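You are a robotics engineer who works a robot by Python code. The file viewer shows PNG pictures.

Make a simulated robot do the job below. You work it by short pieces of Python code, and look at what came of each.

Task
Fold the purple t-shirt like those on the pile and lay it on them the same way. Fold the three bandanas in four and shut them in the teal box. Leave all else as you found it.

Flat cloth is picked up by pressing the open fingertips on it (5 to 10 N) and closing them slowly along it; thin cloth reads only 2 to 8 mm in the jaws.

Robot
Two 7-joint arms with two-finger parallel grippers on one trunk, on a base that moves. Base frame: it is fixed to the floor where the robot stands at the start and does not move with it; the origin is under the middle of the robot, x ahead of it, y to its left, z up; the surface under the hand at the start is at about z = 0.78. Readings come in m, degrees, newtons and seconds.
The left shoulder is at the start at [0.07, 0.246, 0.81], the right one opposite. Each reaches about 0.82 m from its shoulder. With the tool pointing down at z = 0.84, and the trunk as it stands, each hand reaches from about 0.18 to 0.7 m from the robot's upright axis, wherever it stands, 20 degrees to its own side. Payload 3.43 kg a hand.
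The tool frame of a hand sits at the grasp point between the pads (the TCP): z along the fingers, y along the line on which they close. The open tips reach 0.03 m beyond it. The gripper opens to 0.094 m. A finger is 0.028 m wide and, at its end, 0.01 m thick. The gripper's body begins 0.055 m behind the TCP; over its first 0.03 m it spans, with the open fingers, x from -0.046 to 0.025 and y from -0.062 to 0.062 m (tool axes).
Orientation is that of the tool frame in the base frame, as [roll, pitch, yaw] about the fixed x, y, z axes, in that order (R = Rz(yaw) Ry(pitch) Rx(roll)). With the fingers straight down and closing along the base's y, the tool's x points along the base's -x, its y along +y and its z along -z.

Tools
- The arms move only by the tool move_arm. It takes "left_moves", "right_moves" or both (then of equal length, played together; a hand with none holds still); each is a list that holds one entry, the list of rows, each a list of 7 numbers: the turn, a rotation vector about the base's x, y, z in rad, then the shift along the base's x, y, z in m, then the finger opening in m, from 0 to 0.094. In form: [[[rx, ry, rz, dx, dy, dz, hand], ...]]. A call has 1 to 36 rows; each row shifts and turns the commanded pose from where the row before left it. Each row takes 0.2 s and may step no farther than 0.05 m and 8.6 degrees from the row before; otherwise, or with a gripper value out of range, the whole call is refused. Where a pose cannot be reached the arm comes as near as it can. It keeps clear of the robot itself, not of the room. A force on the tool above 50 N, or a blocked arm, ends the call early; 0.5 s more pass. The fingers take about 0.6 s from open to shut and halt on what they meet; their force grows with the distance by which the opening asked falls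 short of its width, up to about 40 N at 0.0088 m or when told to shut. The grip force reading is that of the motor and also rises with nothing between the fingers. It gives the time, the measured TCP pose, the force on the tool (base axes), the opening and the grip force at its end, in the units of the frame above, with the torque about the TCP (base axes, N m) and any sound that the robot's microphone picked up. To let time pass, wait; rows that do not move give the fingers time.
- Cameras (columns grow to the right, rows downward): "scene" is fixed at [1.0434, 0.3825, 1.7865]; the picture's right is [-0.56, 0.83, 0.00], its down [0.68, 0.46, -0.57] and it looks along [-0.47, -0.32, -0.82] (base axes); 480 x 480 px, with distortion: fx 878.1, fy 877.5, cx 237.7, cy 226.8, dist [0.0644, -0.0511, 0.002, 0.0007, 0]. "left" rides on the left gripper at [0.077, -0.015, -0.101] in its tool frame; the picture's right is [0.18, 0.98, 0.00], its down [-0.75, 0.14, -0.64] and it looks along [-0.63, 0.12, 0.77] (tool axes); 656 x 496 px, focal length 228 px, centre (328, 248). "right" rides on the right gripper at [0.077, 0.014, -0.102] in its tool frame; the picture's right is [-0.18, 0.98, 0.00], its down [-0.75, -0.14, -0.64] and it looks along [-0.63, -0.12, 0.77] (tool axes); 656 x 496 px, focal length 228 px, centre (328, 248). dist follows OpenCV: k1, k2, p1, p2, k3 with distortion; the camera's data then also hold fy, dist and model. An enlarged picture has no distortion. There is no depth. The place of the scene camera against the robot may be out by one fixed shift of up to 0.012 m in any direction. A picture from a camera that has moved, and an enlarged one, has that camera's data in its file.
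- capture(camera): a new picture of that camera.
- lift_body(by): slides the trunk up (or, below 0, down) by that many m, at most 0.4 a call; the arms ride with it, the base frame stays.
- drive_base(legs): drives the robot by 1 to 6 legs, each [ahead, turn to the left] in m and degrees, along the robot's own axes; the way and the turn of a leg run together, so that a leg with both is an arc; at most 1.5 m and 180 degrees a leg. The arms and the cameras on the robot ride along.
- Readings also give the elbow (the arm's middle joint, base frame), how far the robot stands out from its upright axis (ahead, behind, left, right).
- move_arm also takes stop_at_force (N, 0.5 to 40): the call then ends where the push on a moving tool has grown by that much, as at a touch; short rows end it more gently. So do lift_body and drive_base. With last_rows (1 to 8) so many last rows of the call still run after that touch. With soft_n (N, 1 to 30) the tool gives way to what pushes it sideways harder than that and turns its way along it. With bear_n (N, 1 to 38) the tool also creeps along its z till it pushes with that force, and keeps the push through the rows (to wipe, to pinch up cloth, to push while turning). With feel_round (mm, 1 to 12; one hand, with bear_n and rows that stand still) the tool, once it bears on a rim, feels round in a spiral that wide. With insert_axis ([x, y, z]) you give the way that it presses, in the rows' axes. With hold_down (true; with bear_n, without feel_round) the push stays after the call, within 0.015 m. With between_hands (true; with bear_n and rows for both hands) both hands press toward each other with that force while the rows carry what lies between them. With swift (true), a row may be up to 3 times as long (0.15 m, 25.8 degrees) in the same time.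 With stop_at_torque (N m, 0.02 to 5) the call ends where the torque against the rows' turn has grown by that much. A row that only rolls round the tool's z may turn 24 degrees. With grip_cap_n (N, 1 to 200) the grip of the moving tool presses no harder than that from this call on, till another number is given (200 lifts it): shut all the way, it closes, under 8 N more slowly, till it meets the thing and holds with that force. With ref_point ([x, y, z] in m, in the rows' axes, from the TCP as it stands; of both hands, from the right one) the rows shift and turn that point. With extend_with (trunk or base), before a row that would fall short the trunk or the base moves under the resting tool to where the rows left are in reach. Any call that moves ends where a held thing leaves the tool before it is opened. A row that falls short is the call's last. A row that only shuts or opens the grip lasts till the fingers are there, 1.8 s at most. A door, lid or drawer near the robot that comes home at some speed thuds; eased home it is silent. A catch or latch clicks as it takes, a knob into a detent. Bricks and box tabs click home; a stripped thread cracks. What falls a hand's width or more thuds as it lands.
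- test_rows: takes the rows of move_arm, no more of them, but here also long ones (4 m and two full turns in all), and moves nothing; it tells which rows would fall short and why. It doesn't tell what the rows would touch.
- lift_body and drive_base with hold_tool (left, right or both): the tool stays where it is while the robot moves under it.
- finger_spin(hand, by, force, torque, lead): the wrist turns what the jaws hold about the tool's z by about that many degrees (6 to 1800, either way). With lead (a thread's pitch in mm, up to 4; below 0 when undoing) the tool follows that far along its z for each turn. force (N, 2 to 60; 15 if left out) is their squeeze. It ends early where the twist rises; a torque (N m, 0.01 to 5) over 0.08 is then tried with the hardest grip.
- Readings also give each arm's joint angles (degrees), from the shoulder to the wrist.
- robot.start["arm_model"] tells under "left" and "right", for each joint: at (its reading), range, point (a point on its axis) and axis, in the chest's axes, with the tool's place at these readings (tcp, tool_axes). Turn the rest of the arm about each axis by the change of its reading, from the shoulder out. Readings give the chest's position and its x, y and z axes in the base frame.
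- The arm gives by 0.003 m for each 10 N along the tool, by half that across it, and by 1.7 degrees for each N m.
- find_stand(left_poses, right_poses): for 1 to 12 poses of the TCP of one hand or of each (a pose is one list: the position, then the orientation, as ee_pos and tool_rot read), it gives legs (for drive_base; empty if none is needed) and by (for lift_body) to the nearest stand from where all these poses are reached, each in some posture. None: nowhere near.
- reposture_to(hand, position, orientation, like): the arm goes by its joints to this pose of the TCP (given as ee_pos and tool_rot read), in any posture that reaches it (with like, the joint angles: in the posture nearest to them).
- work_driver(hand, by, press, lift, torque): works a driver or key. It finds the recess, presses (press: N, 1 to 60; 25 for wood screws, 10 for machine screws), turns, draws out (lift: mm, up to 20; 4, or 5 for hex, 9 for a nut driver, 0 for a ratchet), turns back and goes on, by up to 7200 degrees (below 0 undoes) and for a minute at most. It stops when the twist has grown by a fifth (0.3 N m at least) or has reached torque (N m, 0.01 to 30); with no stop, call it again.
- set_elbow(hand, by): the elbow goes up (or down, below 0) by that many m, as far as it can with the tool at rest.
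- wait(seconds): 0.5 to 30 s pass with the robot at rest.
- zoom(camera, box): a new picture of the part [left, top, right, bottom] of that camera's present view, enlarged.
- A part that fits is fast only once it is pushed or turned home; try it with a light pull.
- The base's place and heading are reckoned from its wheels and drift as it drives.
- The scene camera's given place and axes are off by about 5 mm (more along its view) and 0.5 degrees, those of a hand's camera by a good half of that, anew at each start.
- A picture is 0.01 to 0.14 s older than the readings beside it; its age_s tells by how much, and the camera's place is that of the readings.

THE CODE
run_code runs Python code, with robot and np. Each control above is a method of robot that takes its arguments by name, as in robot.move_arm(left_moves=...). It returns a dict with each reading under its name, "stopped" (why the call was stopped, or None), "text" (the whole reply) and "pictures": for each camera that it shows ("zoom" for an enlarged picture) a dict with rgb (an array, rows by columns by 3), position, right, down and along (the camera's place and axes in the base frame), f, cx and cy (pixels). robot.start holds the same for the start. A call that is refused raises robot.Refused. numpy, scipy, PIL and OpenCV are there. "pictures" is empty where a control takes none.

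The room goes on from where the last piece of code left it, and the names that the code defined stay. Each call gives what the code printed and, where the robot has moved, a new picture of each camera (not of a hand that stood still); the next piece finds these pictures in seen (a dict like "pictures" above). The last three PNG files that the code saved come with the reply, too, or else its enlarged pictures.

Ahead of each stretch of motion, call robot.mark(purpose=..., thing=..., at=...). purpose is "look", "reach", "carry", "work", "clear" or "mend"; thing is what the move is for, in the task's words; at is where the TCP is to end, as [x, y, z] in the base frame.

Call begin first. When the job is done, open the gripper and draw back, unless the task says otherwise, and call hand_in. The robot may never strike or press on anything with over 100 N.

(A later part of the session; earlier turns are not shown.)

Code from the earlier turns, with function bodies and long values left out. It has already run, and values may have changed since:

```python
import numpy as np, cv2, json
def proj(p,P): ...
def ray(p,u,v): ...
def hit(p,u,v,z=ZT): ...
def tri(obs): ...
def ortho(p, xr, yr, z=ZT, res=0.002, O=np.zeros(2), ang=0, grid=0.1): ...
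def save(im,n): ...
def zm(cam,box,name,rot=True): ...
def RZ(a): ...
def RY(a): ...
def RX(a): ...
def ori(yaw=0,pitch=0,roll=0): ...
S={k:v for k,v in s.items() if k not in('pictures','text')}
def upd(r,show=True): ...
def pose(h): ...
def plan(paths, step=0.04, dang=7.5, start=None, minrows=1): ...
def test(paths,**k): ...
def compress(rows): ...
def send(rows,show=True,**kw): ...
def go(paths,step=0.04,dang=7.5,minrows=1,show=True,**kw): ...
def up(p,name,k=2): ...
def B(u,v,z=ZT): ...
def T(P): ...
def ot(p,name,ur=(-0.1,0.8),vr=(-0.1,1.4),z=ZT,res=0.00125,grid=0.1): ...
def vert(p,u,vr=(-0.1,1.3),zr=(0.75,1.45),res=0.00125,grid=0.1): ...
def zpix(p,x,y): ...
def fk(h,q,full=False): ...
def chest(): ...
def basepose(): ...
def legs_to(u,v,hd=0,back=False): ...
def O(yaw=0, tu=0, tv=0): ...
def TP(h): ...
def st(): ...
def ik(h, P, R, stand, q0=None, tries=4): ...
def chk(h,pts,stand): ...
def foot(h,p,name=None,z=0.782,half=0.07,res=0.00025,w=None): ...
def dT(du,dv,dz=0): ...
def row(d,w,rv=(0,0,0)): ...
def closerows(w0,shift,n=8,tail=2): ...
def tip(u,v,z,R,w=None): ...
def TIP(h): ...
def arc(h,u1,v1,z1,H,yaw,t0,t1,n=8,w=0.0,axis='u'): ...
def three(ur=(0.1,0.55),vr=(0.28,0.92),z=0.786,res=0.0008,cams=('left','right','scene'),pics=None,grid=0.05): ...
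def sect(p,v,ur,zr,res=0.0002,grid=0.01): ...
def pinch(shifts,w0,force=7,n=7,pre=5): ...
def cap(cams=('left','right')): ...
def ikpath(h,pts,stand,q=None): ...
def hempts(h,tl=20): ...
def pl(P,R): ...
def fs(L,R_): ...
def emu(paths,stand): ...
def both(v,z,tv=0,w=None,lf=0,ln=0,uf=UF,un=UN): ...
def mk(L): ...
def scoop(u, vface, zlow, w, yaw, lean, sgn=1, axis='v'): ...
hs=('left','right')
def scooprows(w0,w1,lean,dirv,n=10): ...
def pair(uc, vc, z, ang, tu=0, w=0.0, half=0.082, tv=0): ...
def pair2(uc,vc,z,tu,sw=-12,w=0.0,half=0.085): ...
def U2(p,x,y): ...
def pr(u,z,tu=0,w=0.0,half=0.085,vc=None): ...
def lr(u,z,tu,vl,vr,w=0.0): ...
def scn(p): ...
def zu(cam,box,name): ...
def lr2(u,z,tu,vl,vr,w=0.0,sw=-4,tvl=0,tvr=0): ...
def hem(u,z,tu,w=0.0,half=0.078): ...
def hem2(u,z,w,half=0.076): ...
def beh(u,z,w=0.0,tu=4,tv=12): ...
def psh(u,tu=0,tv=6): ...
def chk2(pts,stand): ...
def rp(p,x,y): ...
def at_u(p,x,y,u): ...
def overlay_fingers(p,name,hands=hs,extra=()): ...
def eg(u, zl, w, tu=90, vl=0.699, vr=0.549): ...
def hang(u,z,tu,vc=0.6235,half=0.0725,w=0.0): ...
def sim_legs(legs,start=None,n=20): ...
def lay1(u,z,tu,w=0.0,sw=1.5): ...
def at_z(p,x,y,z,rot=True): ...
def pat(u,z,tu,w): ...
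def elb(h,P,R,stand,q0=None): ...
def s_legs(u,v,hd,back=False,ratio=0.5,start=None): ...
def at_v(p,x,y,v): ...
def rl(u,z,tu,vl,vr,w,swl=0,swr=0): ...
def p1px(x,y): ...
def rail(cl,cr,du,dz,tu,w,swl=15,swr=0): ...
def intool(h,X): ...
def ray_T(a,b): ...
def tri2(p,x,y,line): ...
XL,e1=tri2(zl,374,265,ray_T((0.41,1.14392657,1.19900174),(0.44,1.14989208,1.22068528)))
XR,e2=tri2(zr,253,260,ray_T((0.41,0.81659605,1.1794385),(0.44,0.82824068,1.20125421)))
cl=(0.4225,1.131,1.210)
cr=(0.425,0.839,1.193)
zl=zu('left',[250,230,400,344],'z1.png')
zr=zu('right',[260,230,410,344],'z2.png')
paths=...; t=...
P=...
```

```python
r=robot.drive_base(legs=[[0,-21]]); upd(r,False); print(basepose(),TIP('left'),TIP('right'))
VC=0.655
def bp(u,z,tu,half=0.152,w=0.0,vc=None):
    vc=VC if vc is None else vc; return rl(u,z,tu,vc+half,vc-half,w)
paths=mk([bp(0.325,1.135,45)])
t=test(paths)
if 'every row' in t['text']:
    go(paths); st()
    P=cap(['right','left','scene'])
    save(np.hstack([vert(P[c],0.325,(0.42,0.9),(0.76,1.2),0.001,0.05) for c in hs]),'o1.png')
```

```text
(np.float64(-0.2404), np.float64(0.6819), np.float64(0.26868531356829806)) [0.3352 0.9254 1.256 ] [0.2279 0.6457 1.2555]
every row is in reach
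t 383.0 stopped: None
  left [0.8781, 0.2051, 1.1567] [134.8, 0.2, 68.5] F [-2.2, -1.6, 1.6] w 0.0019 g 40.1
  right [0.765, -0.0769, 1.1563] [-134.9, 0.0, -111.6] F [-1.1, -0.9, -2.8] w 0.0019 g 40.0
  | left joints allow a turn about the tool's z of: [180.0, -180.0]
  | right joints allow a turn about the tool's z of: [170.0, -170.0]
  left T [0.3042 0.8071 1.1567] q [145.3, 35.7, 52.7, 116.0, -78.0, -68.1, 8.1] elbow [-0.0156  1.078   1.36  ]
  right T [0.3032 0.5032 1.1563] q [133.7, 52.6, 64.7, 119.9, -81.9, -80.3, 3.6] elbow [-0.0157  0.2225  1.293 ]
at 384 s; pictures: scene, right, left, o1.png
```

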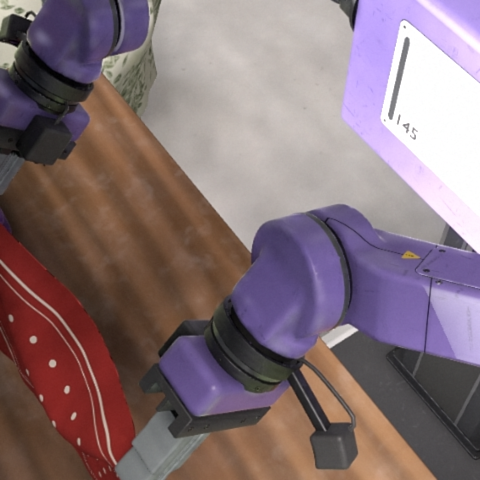

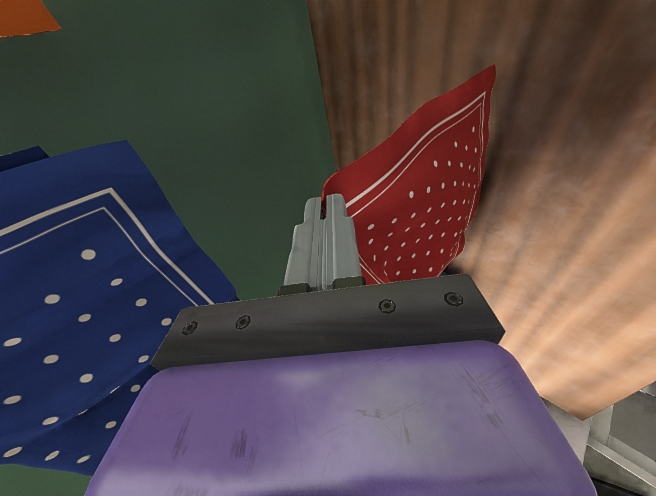

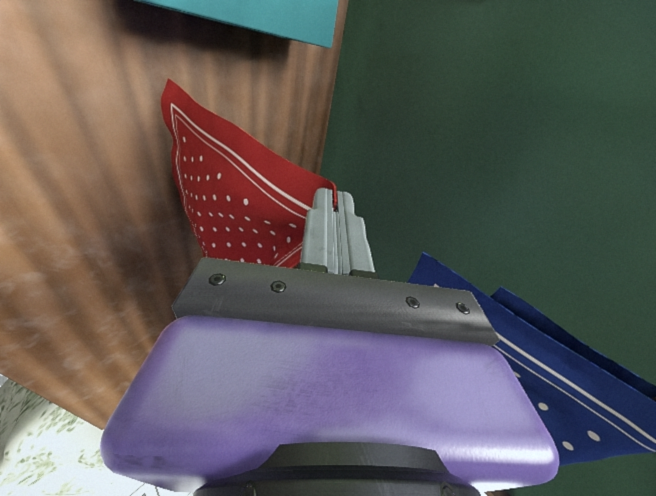

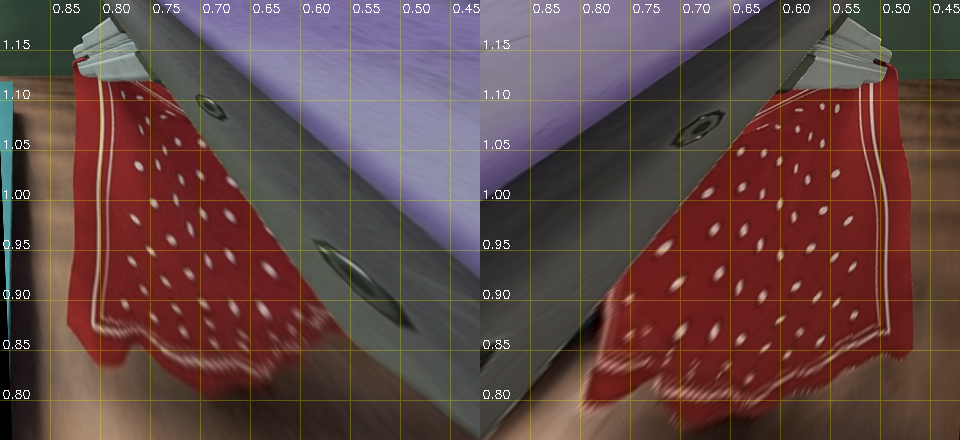

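```python
robot.mark(purpose='work',thing='red bandana: first fold',at=list(map(float,B(0.30,0.655,0.815))))
H=0.157
paths=mk([bp(0.315,1.112,40,H),bp(0.272,1.078,32,H),bp(0.212,1.02,20,H),bp(0.168,0.965,10,H)])
t=test(paths,step=0.022)
if 'every row' in t['text']:
    go(paths,step=0.022); st()
    P=cap(['right','left','scene']); P['scene']=scn(P['scene'])
    three(ur=(0.08,0.42),vr=(0.42,0.9),res=0.0007,cams=('right','scene','left'),pics=P,z=0.782)
```

```text
every row is in reach
t 387.4 stopped: None
  left [0.7483, 0.2611, 0.9946] [170.1, -0.1, 68.0] F [-1.0, -0.1, 0.3] w 0.0019 g 40.4
  right [0.633, -0.0301, 0.9948] [-169.9, 0.0, -111.6] F [-0.5, 0.0, -0.6] w 0.0019 g 39.9
  | left joints allow a turn about the tool's z of: [190.0, -250.0]
  | right joints allow a turn about the tool's z of: [270.0, -180.0]
  left T [0.1629 0.8112 0.9946] q [135.7, 38.1, 48.3, 129.2, -58.2, -70.5, 6.3] elbow [0.0101 1.0893 1.326 ]
  right T [0.1633 0.498  0.9948] q [126.1, 57.6, 56.2, 133.1, -62.5, -86.2, 6.4] elbow [-0.015   0.2045  1.257 ]
at 388 s; pictures: scene, right, left, o1.png, o2.png, o3.png
```

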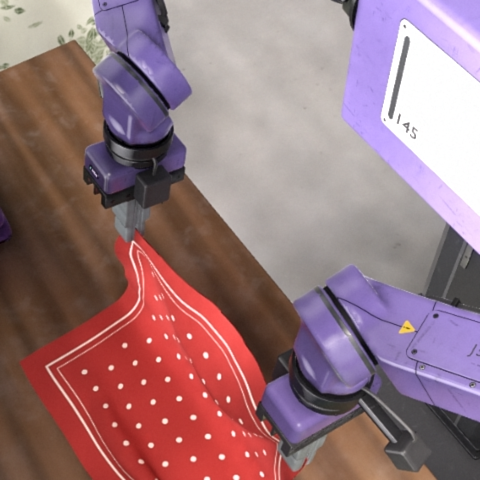

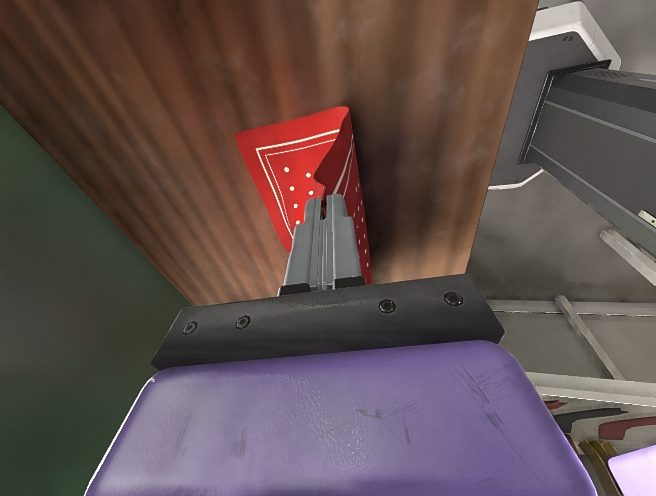

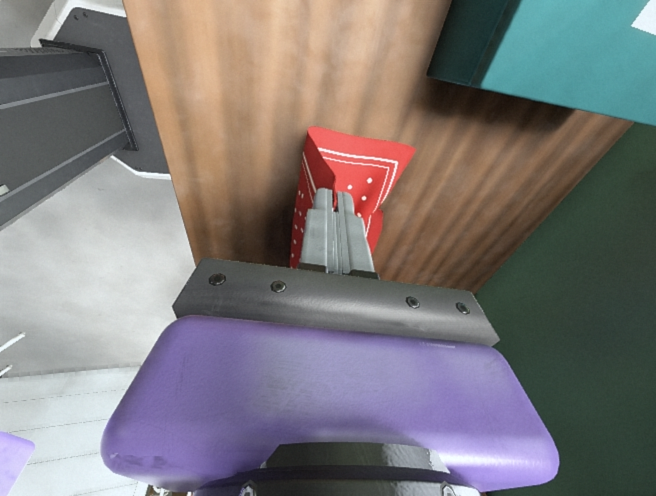

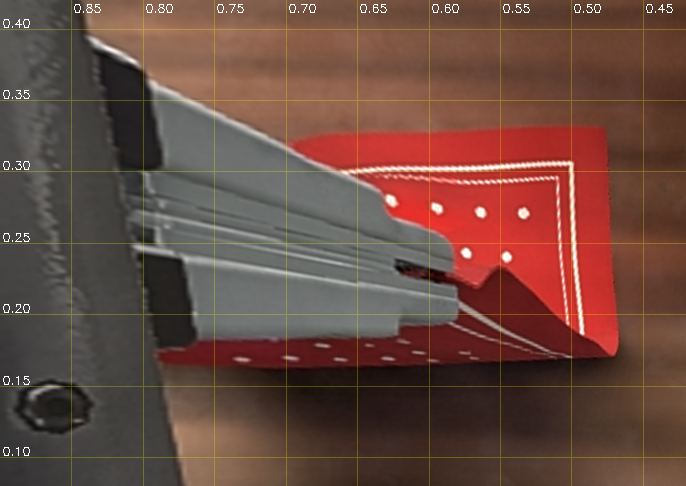

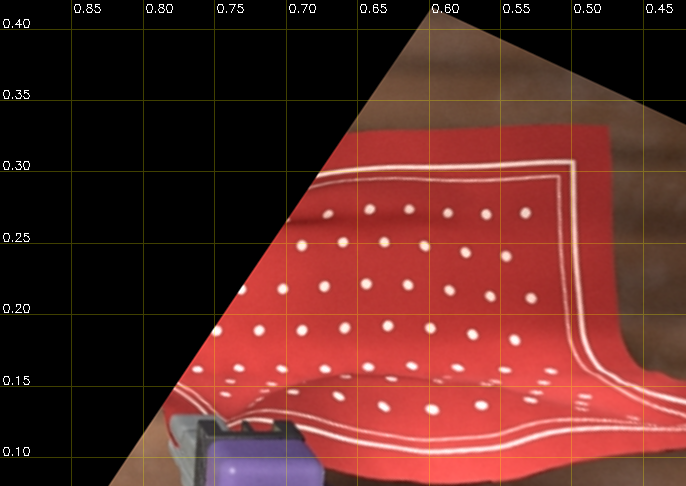

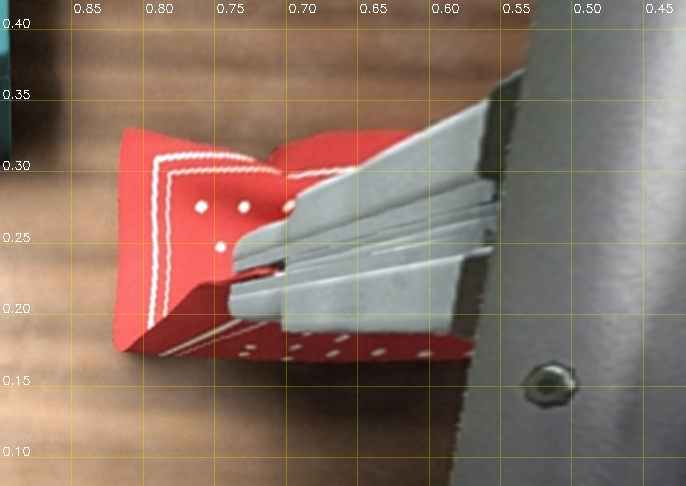

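```python
zl=zu('left',[225,250,385,380],'z1.png'); zr=zu('right',[290,220,450,400],'z2.png')
```

```text
at 388 s; pictures: z1.png, z2.png
```

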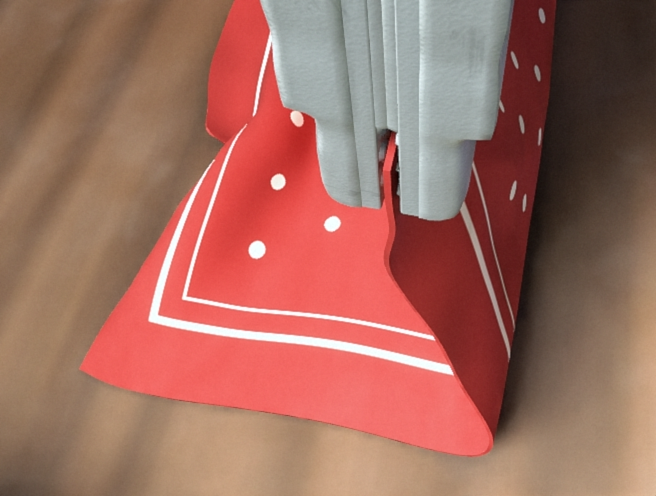

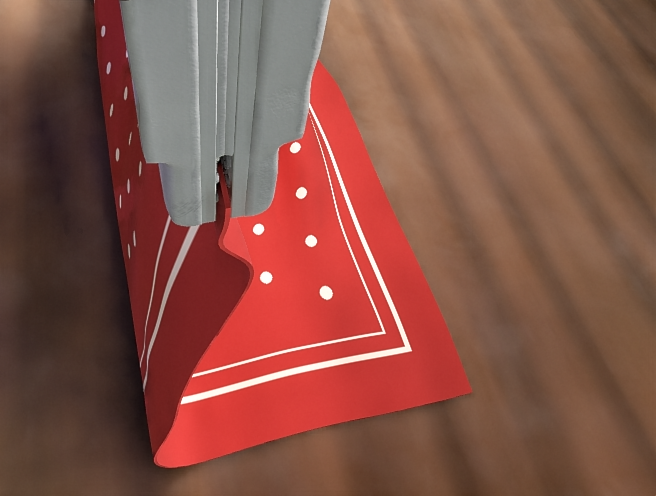

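```python
H=0.160; VC=0.650
paths=mk([bp(0.135,0.968,3,H)])
t=test(paths,step=0.012)
if 'every row' in t['text']:
    go(paths,step=0.012)
    P=cap(['right','left','scene']); P['scene']=scn(P['scene'])
    three(ur=(0.05,0.39),vr=(0.42,0.9),res=0.0007,cams=('right','scene','left'),pics=P,z=0.782)
```

```text
every row is in reach
t 388.8 stopped: None
  left [0.7205, 0.2705, 0.9978] [177.0, 0.0, 68.5] F [-0.6, -0.4, 0.1] w 0.0019 g 39.9
  right [0.603, -0.0263, 0.9976] [-177.2, 0.2, -111.6] F [-0.5, 0.1, -0.9] w 0.0019 g 40.6
  | left joints allow a turn about the tool's z of: [230.0, -240.0]
  | right joints allow a turn about the tool's z of: [240.0, -190.0]
at 389 s; pictures: scene, right, left, o1.png, o2.png, o3.png
```

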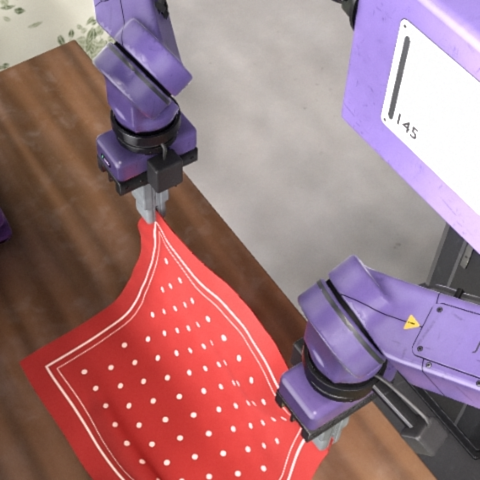

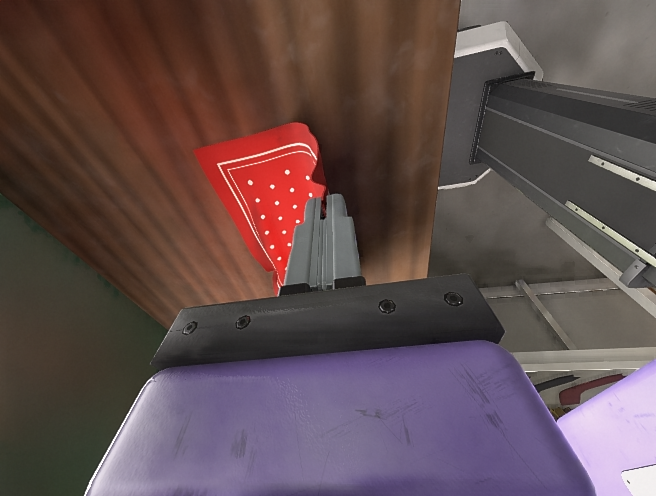

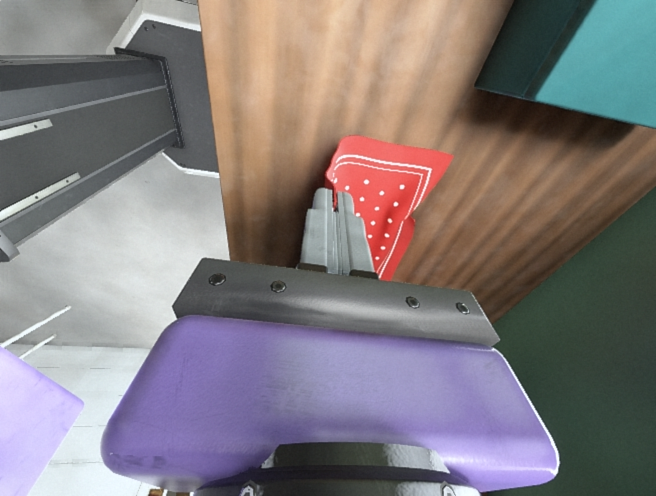

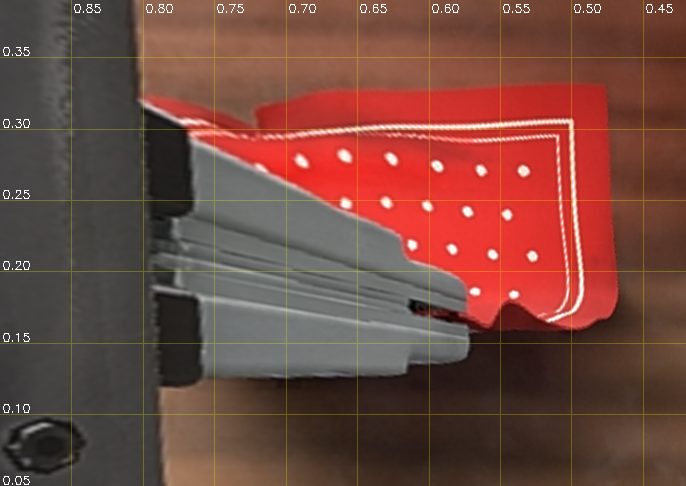

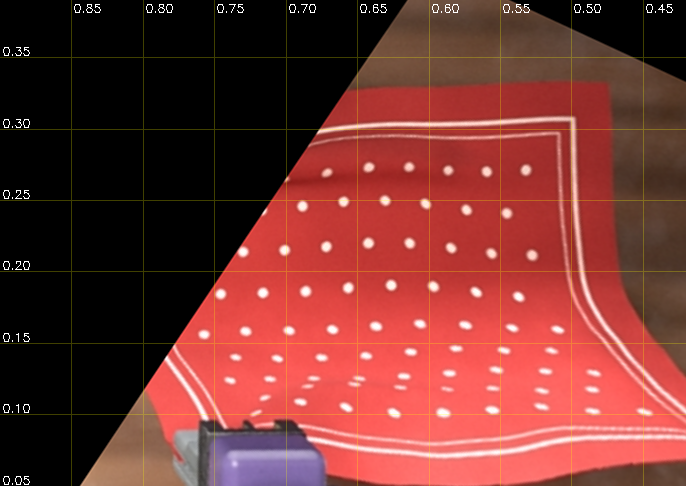

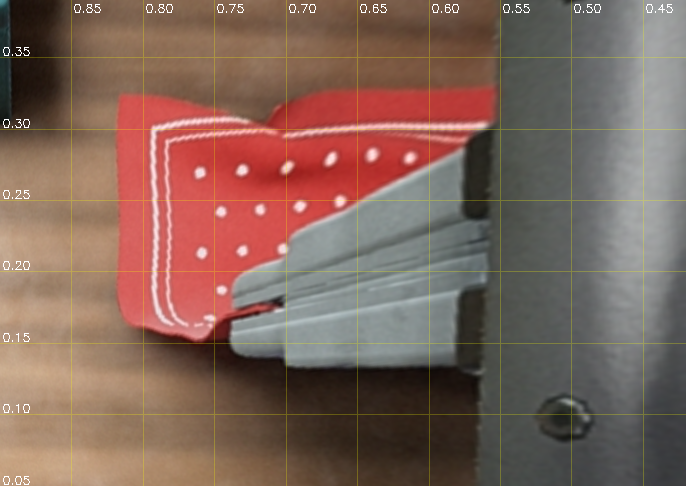

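```python
paths=mk([bp(0.112,0.995,0,H)])
t=test(paths,step=0.012)
if 'every row' in t['text']:
    go(paths,step=0.012)
    P=cap(['right','left','scene']); P['scene']=scn(P['scene'])
    three(ur=(0.05,0.39),vr=(0.42,0.9),res=0.0007,cams=('right','scene','left'),pics=P,z=0.782)
```

```text
every row is in reach
t 390.2 stopped: None
  left [0.7006, 0.2791, 1.0252] [179.9, 0.1, 68.1] F [-0.6, -0.4, -0.1] w 0.0019 g 39.8
  right [0.5823, -0.0186, 1.0249] [-179.7, -0.3, -111.7] F [-0.3, -0.3, -0.3] w 0.0019 g 40.4
  | left joints allow a turn about the tool's z of: [230.0, -210.0]
  | right joints allow a turn about the tool's z of: [200.0, -190.0]
at 391 s; pictures: scene, right, left, o1.png, o2.png, o3.png
```

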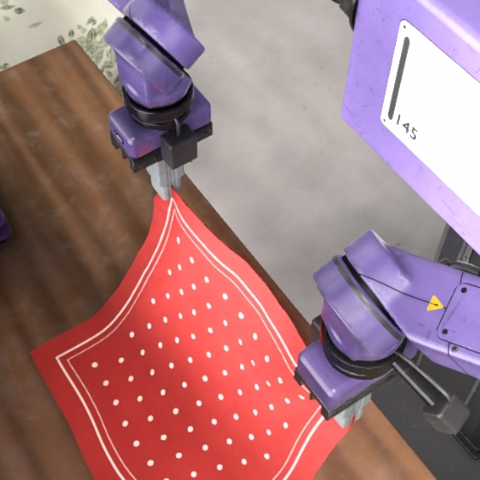

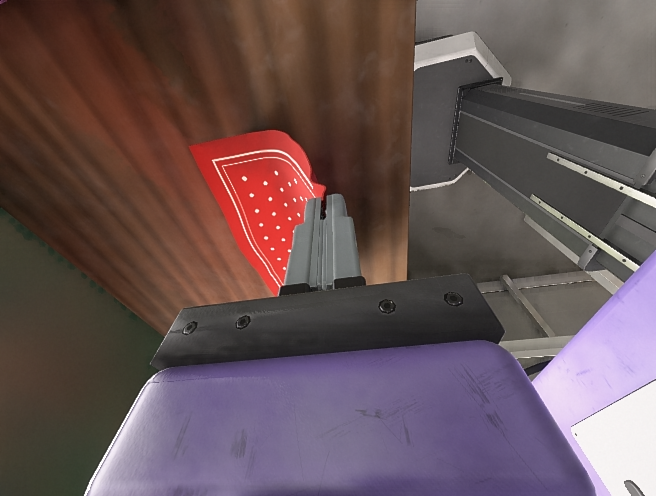

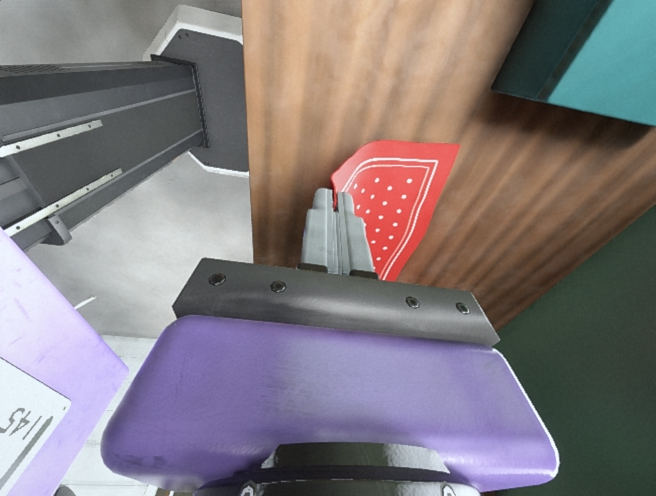

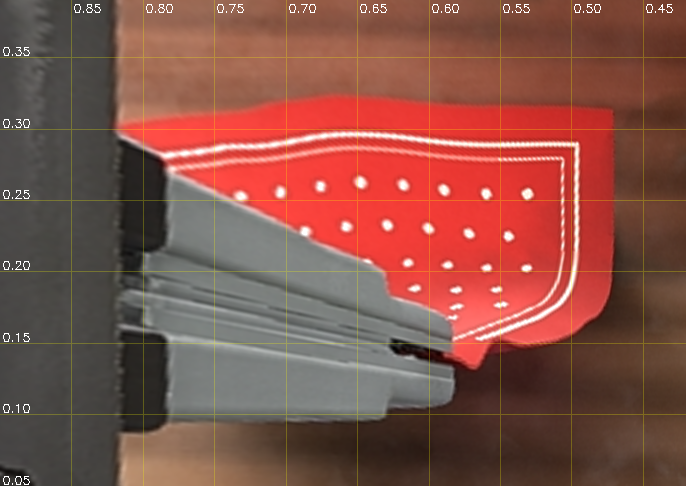

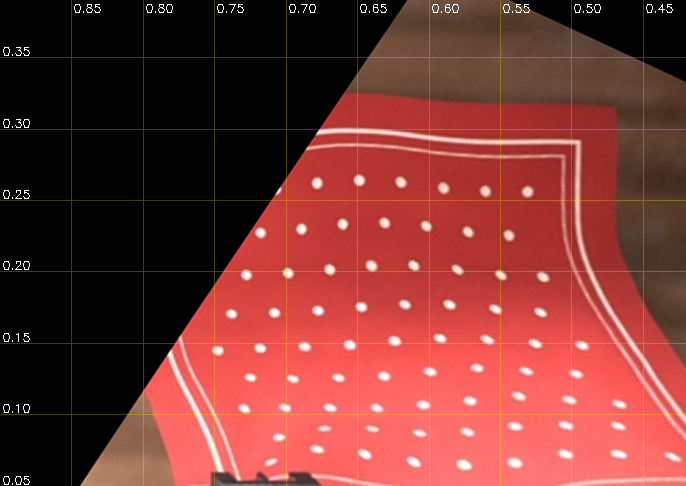

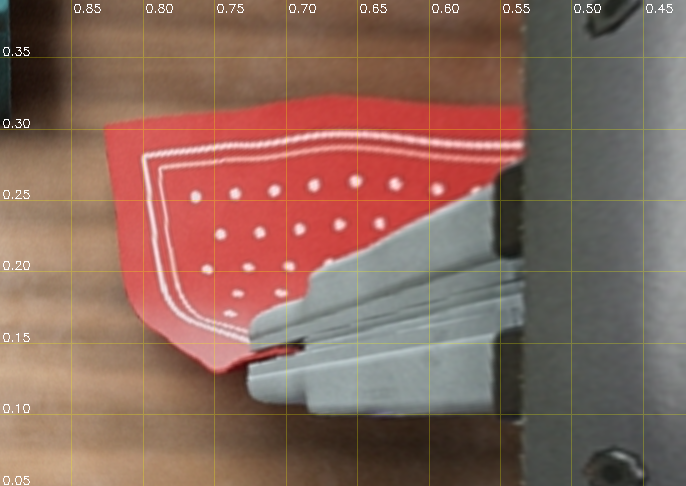

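```python
def bq(ul,ur,z,tu=0,vl=0.8095,vr=0.4885,w=0.0): return tip(ul,vl,z,O(-90,tu),w),tip(ur,vr,z,O(90,tu),w)
paths=mk([bq(0.143,0.147,0.937),bq(0.198,0.204,0.885,-4),bq(0.245,0.252,0.835,-8),bq(0.272,0.280,0.80,-5)])
t=test(paths,step=0.022)
if 'every row' in t['text']:
    go(paths,step=0.022)
    P=cap(['right','left','scene']); P['scene']=scn(P['scene'])
    three(ur=(0.08,0.39),vr=(0.42,0.9),res=0.0007,cams=('right','scene','left'),pics=P,z=0.782)
```

```text
every row is in reach
t 393.7 stopped: None
  left [0.8513, 0.2186, 0.8297] [-174.9, 0.0, 68.4] F [-0.4, -0.6, -0.1] w 0.0019 g 39.9
  right [0.7407, -0.0832, 0.83] [174.5, 0.2, -111.6] F [-1.0, 0.0, 0.4] w 0.0019 g 40.4
  | left joints allow a turn about the tool's z of: [160.0, -240.0]
  | right joints allow a turn about the tool's z of: [260.0, -160.0]
at 394 s; pictures: scene, right, left, o1.png, o2.png, o3.png
```

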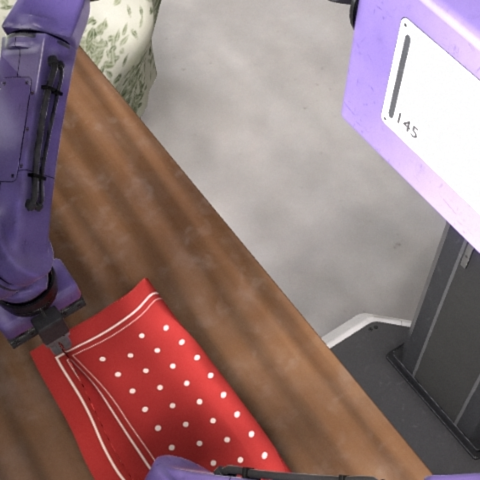

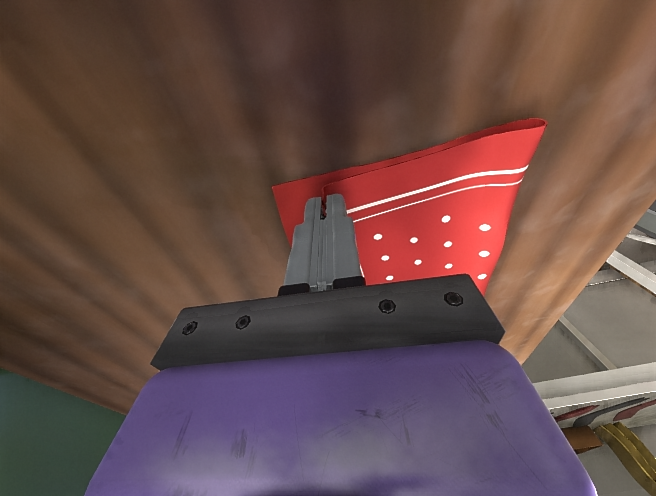

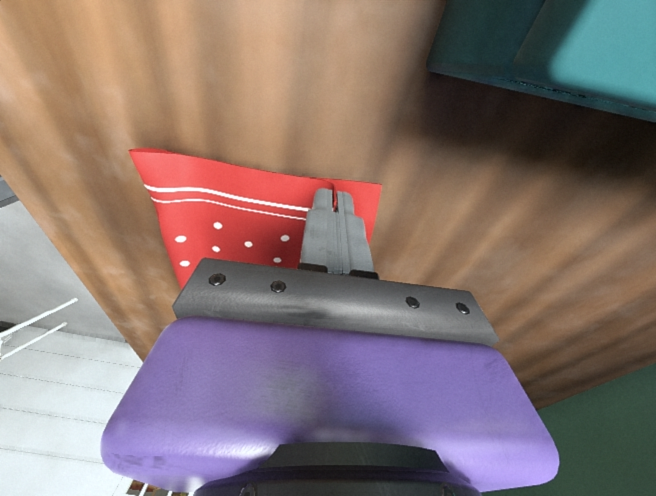

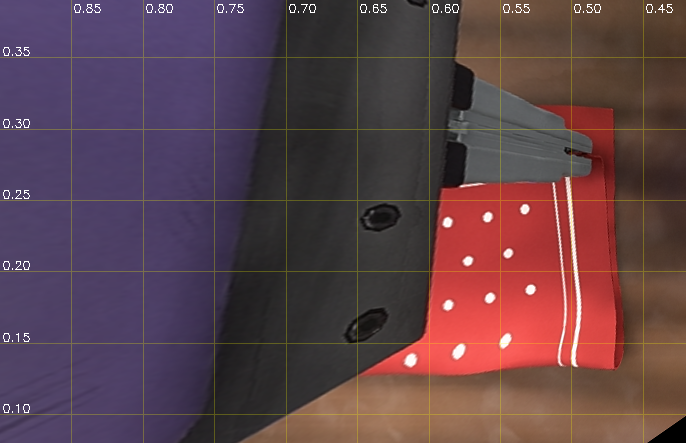

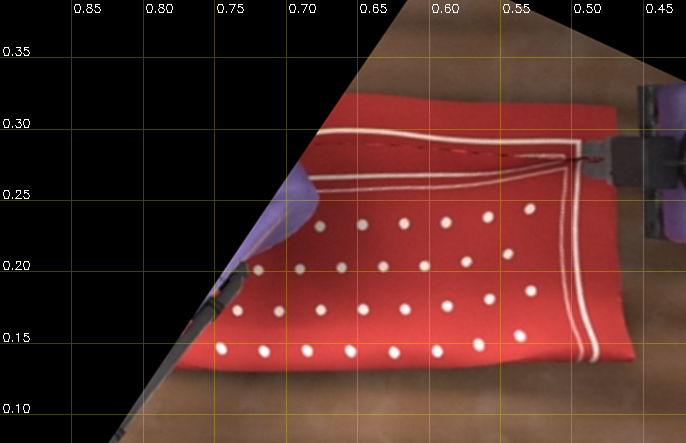

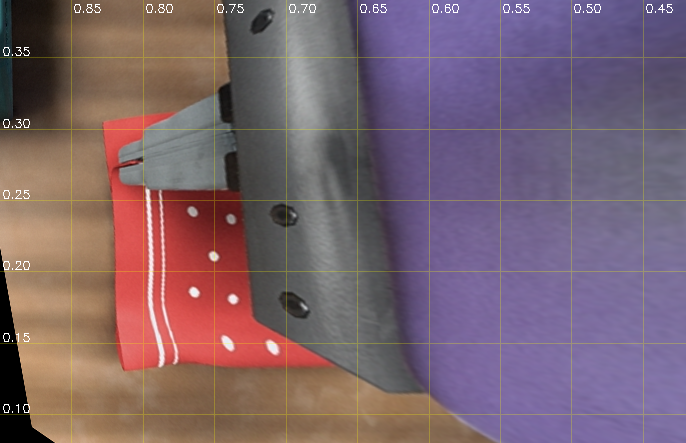

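```python
go({'left':[tip(0.286,0.811,0.788,O(-90,-8),0.0)],'right':[tip(0.281,0.4875,0.787,O(90,-1.5),0.0)]},show=False,step=0.012)
paths={'left':[tip(0.299,0.811,0.790,O(-90,-6),0.03),tip(0.318,0.811,0.795,O(-90,0),0.04),tip(0.31,0.815,0.84,O(-90,10),0.04)],
       'right':[tip(0.2945,0.4875,0.787,O(90,-1.5),0.029)]*3}
go(paths,step=0.012,minrows=8)
P=cap(['right','left','scene']); P['scene']=scn(P['scene'])
zr=zu('right',[250,230,410,350],'z2.png'); save(foot('right',P['right'],half=0.05,res=0.0002),'f.png'); zl=zu('left',[220,230,460,410],'z1.png')
```

```text
t 396.8 stopped: None
  left [0.8829, 0.212, 0.8679] [170.1, 0.1, 68.4] F [-0.4, -0.4, 0.0] w 0.0389 g 0.1
  right [0.7522, -0.0888, 0.8133] [178.4, 0.1, -111.6] F [-1.1, 0.5, 0.0] w 0.0289 g 0.1
  | left joints allow a turn about the tool's z of: [160.0, -250.0]
  | right joints allow a turn about the tool's z of: [260.0, -150.0]
at 397 s; pictures: scene, right, left, z2.png, f.png, z1.png
```

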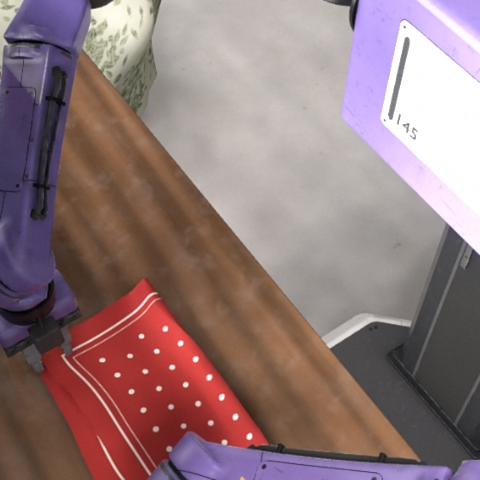

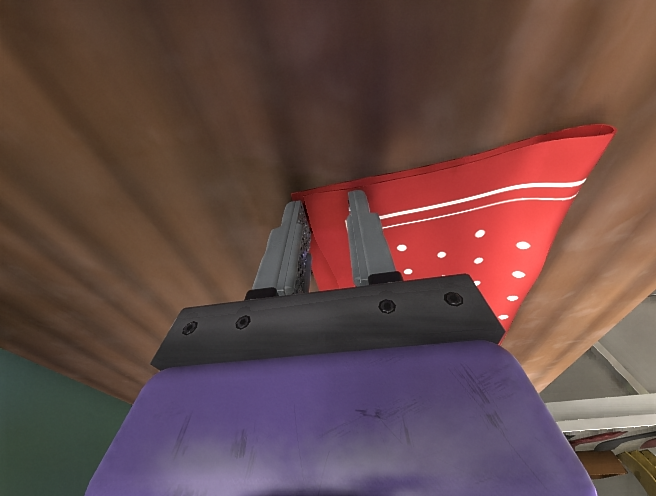

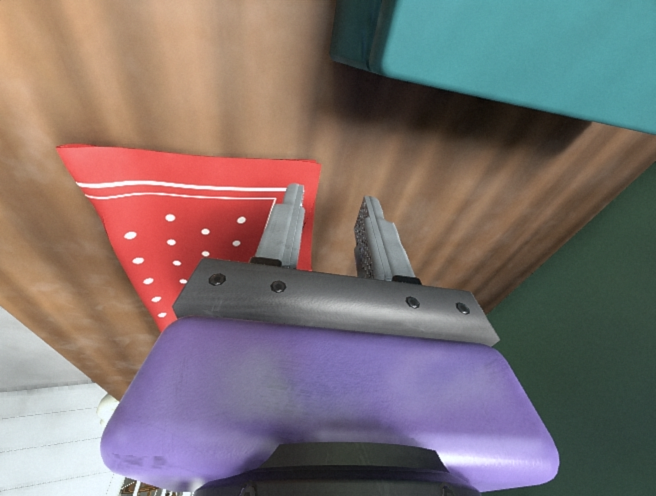

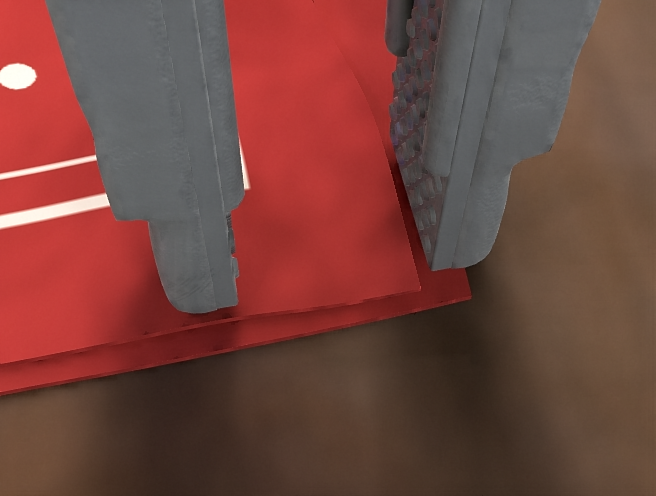

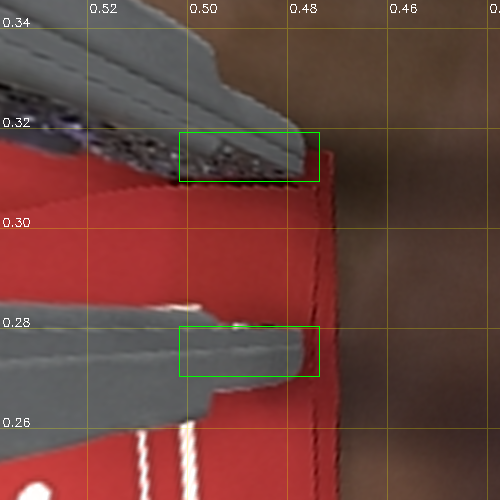

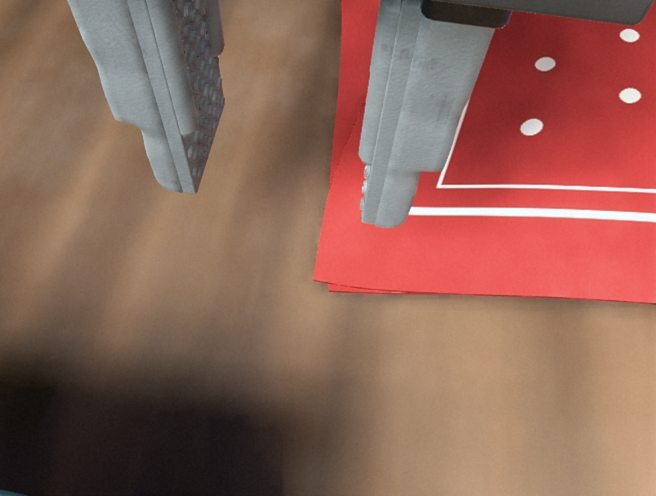

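```python
robot.mark(purpose='reach',thing='red bandana: both layers at the open corner',at=list(map(float,B(0.283,0.4875,0.811))))
def pinch2(shifts,w0,force=7,n=7):
    # start with the tips 2-4 mm over the touch
    r=send({h:[row([0,0,-0.001],w0[h])]*2+[row([0,0,0],w0[h])]*2 for h in shifts},show=False,bear_n=force)
    k=0
    while min(S[h+'_wrist_force'][2] for h in shifts)<force*0.6 and k<2:
        r=send({h:[row([0,0,0],w0[h])]*2 for h in shifts},show=False,bear_n=force);k+=1
    print('touch',{h:(np.round(TIP(h),4),S[h+'_wrist_force']) for h in shifts},r['stopped'])
    return send({h:closerows(w0[h],shifts[h],n) for h in shifts},bear_n=force)
pinch2({'right':dT(-0.0125,0,0)},{'right':0.029})
P=cap(['right'])
zr=zu('right',[250,230,410,350],'z2.png')
```

```text
touch {'right': (array([0.295 , 0.4875, 0.7822]), [-2.3, 0.1, 7.2])} None
t 400.0 stopped: None
  left [0.8825, 0.212, 0.8685] [170.2, 0.1, 68.4] F [-0.7, -0.5, 0.3] w 0.0389 g 0.1
  right [0.7414, -0.0843, 0.8125] [178.7, 0.0, -111.5] F [1.3, -0.5, 6.3] w 0.0027 g 6.4
  | right joints allow a turn about the tool's z of: [270.0, -150.0]
at 400 s; pictures: scene, right, z2.png
```

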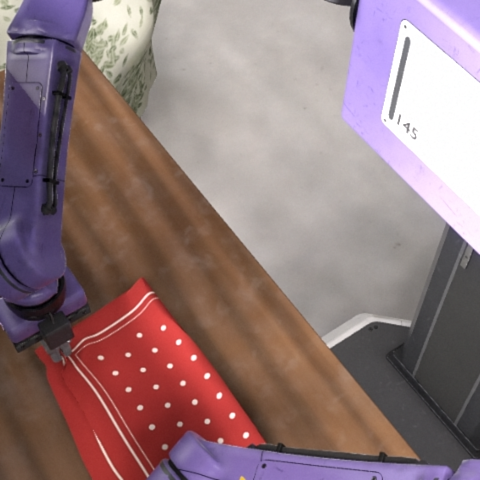

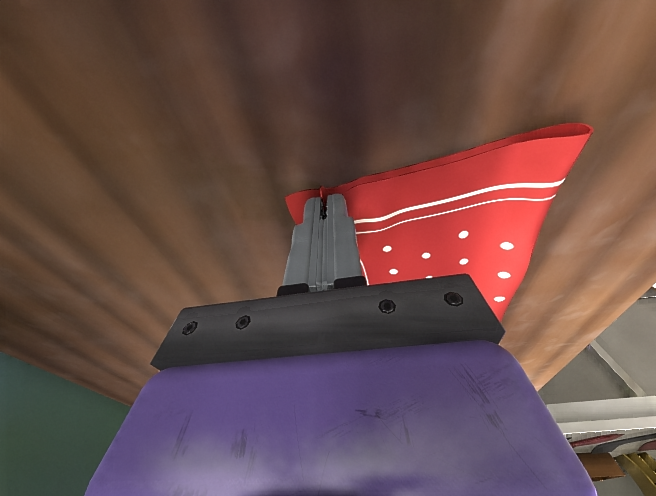

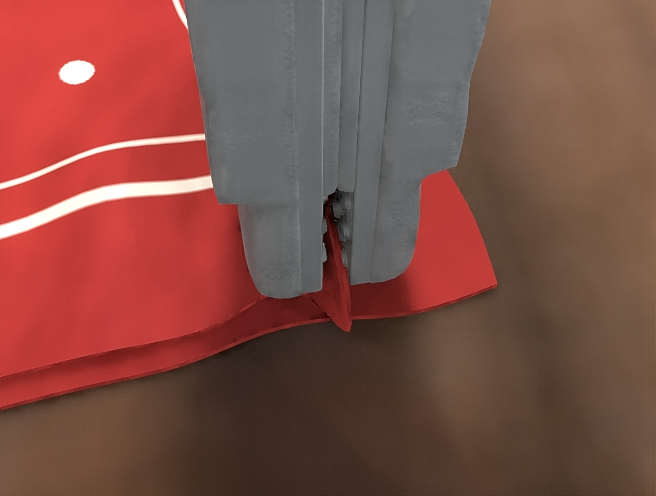

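```python
robot.mark(purpose='mend',thing='red bandana: lower layer missed',at=list(map(float,B(0.28,0.479,0.815))))
go({'right':[tip(0.281,0.4895,0.787,O(90,0),0.0),tip(0.279,0.4965,0.788,O(90,0,3),0.0)]},show=False,step=0.008)
go({'right':[tip(0.288,0.4965,0.790,O(90,0,5),0.036),tip(0.285,0.492,0.797,O(90,0,9),0.036),tip(0.280,0.4855,0.789,O(90,0,12),0.034)]},step=0.006,minrows=7)
P=cap(['right'])
zr=zu('right',[250,230,410,350],'z2.png'); save(foot('right',P['right'],half=0.05,res=0.0002),'f.png')
```

```text
t 403.0 stopped: None
  left [0.8827, 0.2116, 0.8684] [170.2, 0.1, 68.4] F [-0.6, -0.3, 0.1] w 0.0389 g 0.2
  right [0.7346, -0.0908, 0.8188] [-180.0, 12.0, -111.8] F [-0.7, -0.5, 0.0] w 0.0356 g 0.1
  | right joints allow a turn about the tool's z of: [280.0, -140.0]
at 403 s; pictures: scene, right, z2.png, f.png
```

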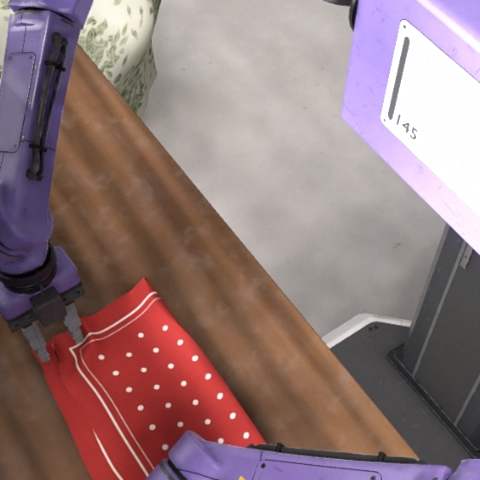

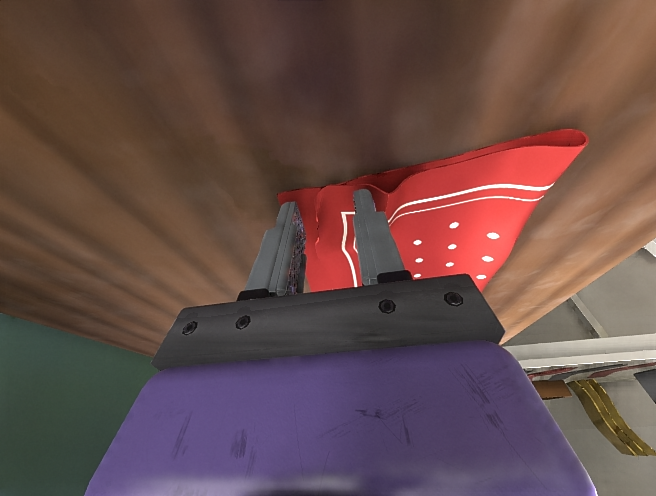

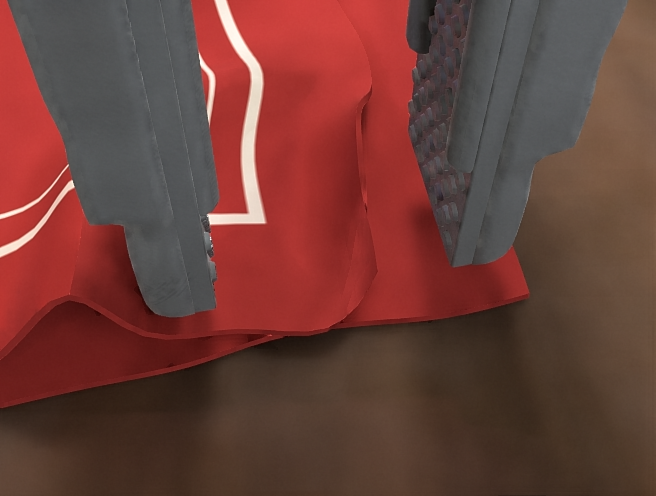

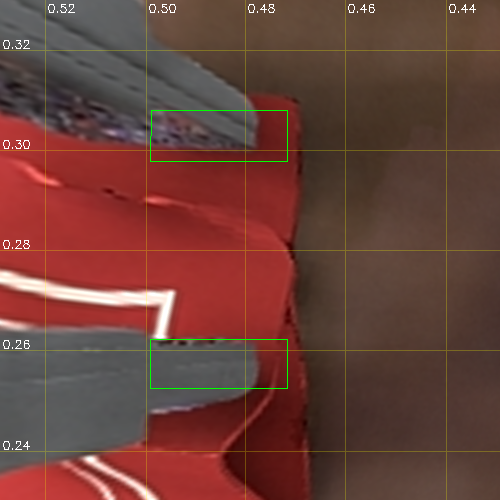

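```python
Rp=RZ(-12)*O(180,-12)
paths={'right':[tip(0.283,0.488,0.803,O(105,-2,10),0.034),tip(0.288,0.497,0.806,RZ(-8)*O(165,-10,2),0.034),tip(0.289,0.499,0.792,Rp,0.034)]}
t=test(paths)
if 'every row' in t['text']:
    go(paths)
    P=cap(['right','scene'])
    zr=zu('right',[250,230,410,350],'z2.png'); save(foot('right',P['right'],half=0.05,res=0.0002),'f.png')
```

```text
every row is in reach
t 405.9 stopped: None
  left [0.8826, 0.2117, 0.8683] [170.2, 0.1, 68.4] F [-0.8, 0.0, 0.4] w 0.0389 g 0.0
  right [0.7553, -0.0787, 0.8206] [180.0, 12.0, -33.7] F [-0.7, 0.2, 0.8] w 0.0356 g 0.1
  | right joints allow a turn about the tool's z of: [330.0, -70.0]
at 406 s; pictures: scene, right, z2.png, f.png
```

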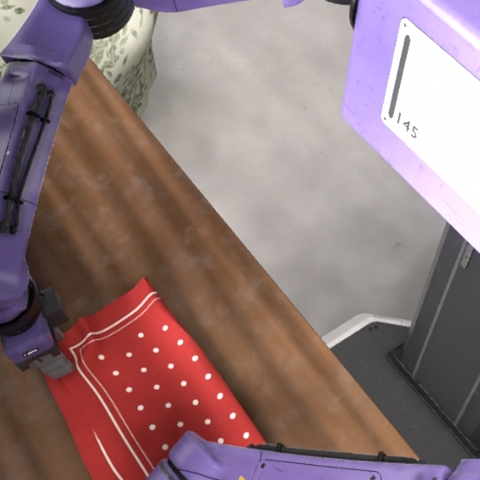

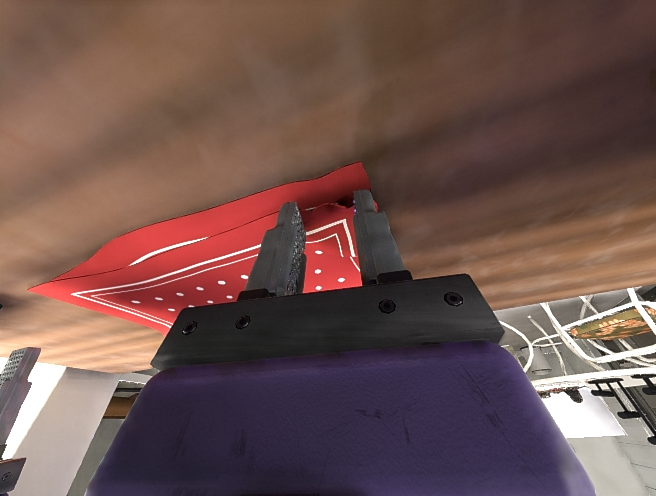

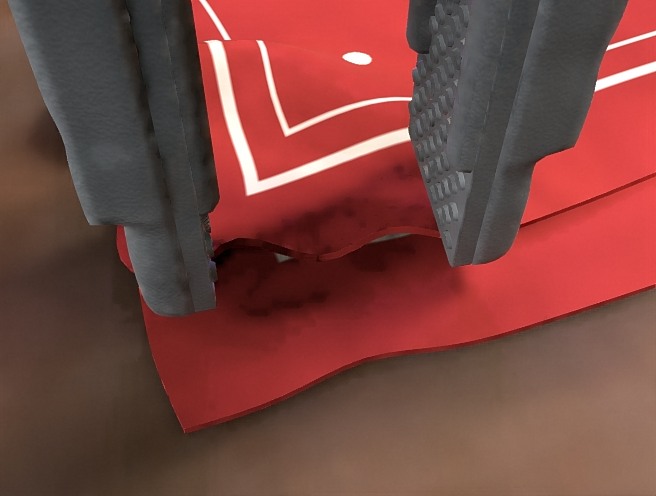

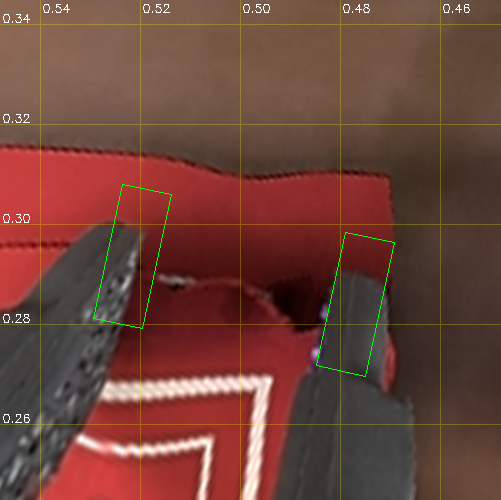

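```python
go({'right':[tip(0.286,0.4995,0.787,Rp,0.034)]},show=False)
pinch2({'right':dT(0.015*0.21,0.015*0.98,0)},{'right':0.034},force=8,n=8)
P=cap(['right'])
zr=zu('right',[250,230,410,350],'z2.png')
```

```text
touch {'right': (array([0.2856, 0.4995, 0.7843]), [0.0, -1.3, 11.0])} None
t 410.3 stopped: None
  left [0.8821, 0.212, 0.8688] [170.1, 0.1, 68.4] F [-0.7, -0.3, 0.7] w 0.0389 g 0.0
  right [0.76, -0.0655, 0.8138] [180.0, 11.9, -33.7] F [-2.1, -1.4, 9.2] w 0.0027 g 40.0
  | right joints allow a turn about the tool's z of: [330.0, -70.0]
at 410 s; pictures: scene, right, z2.png
```

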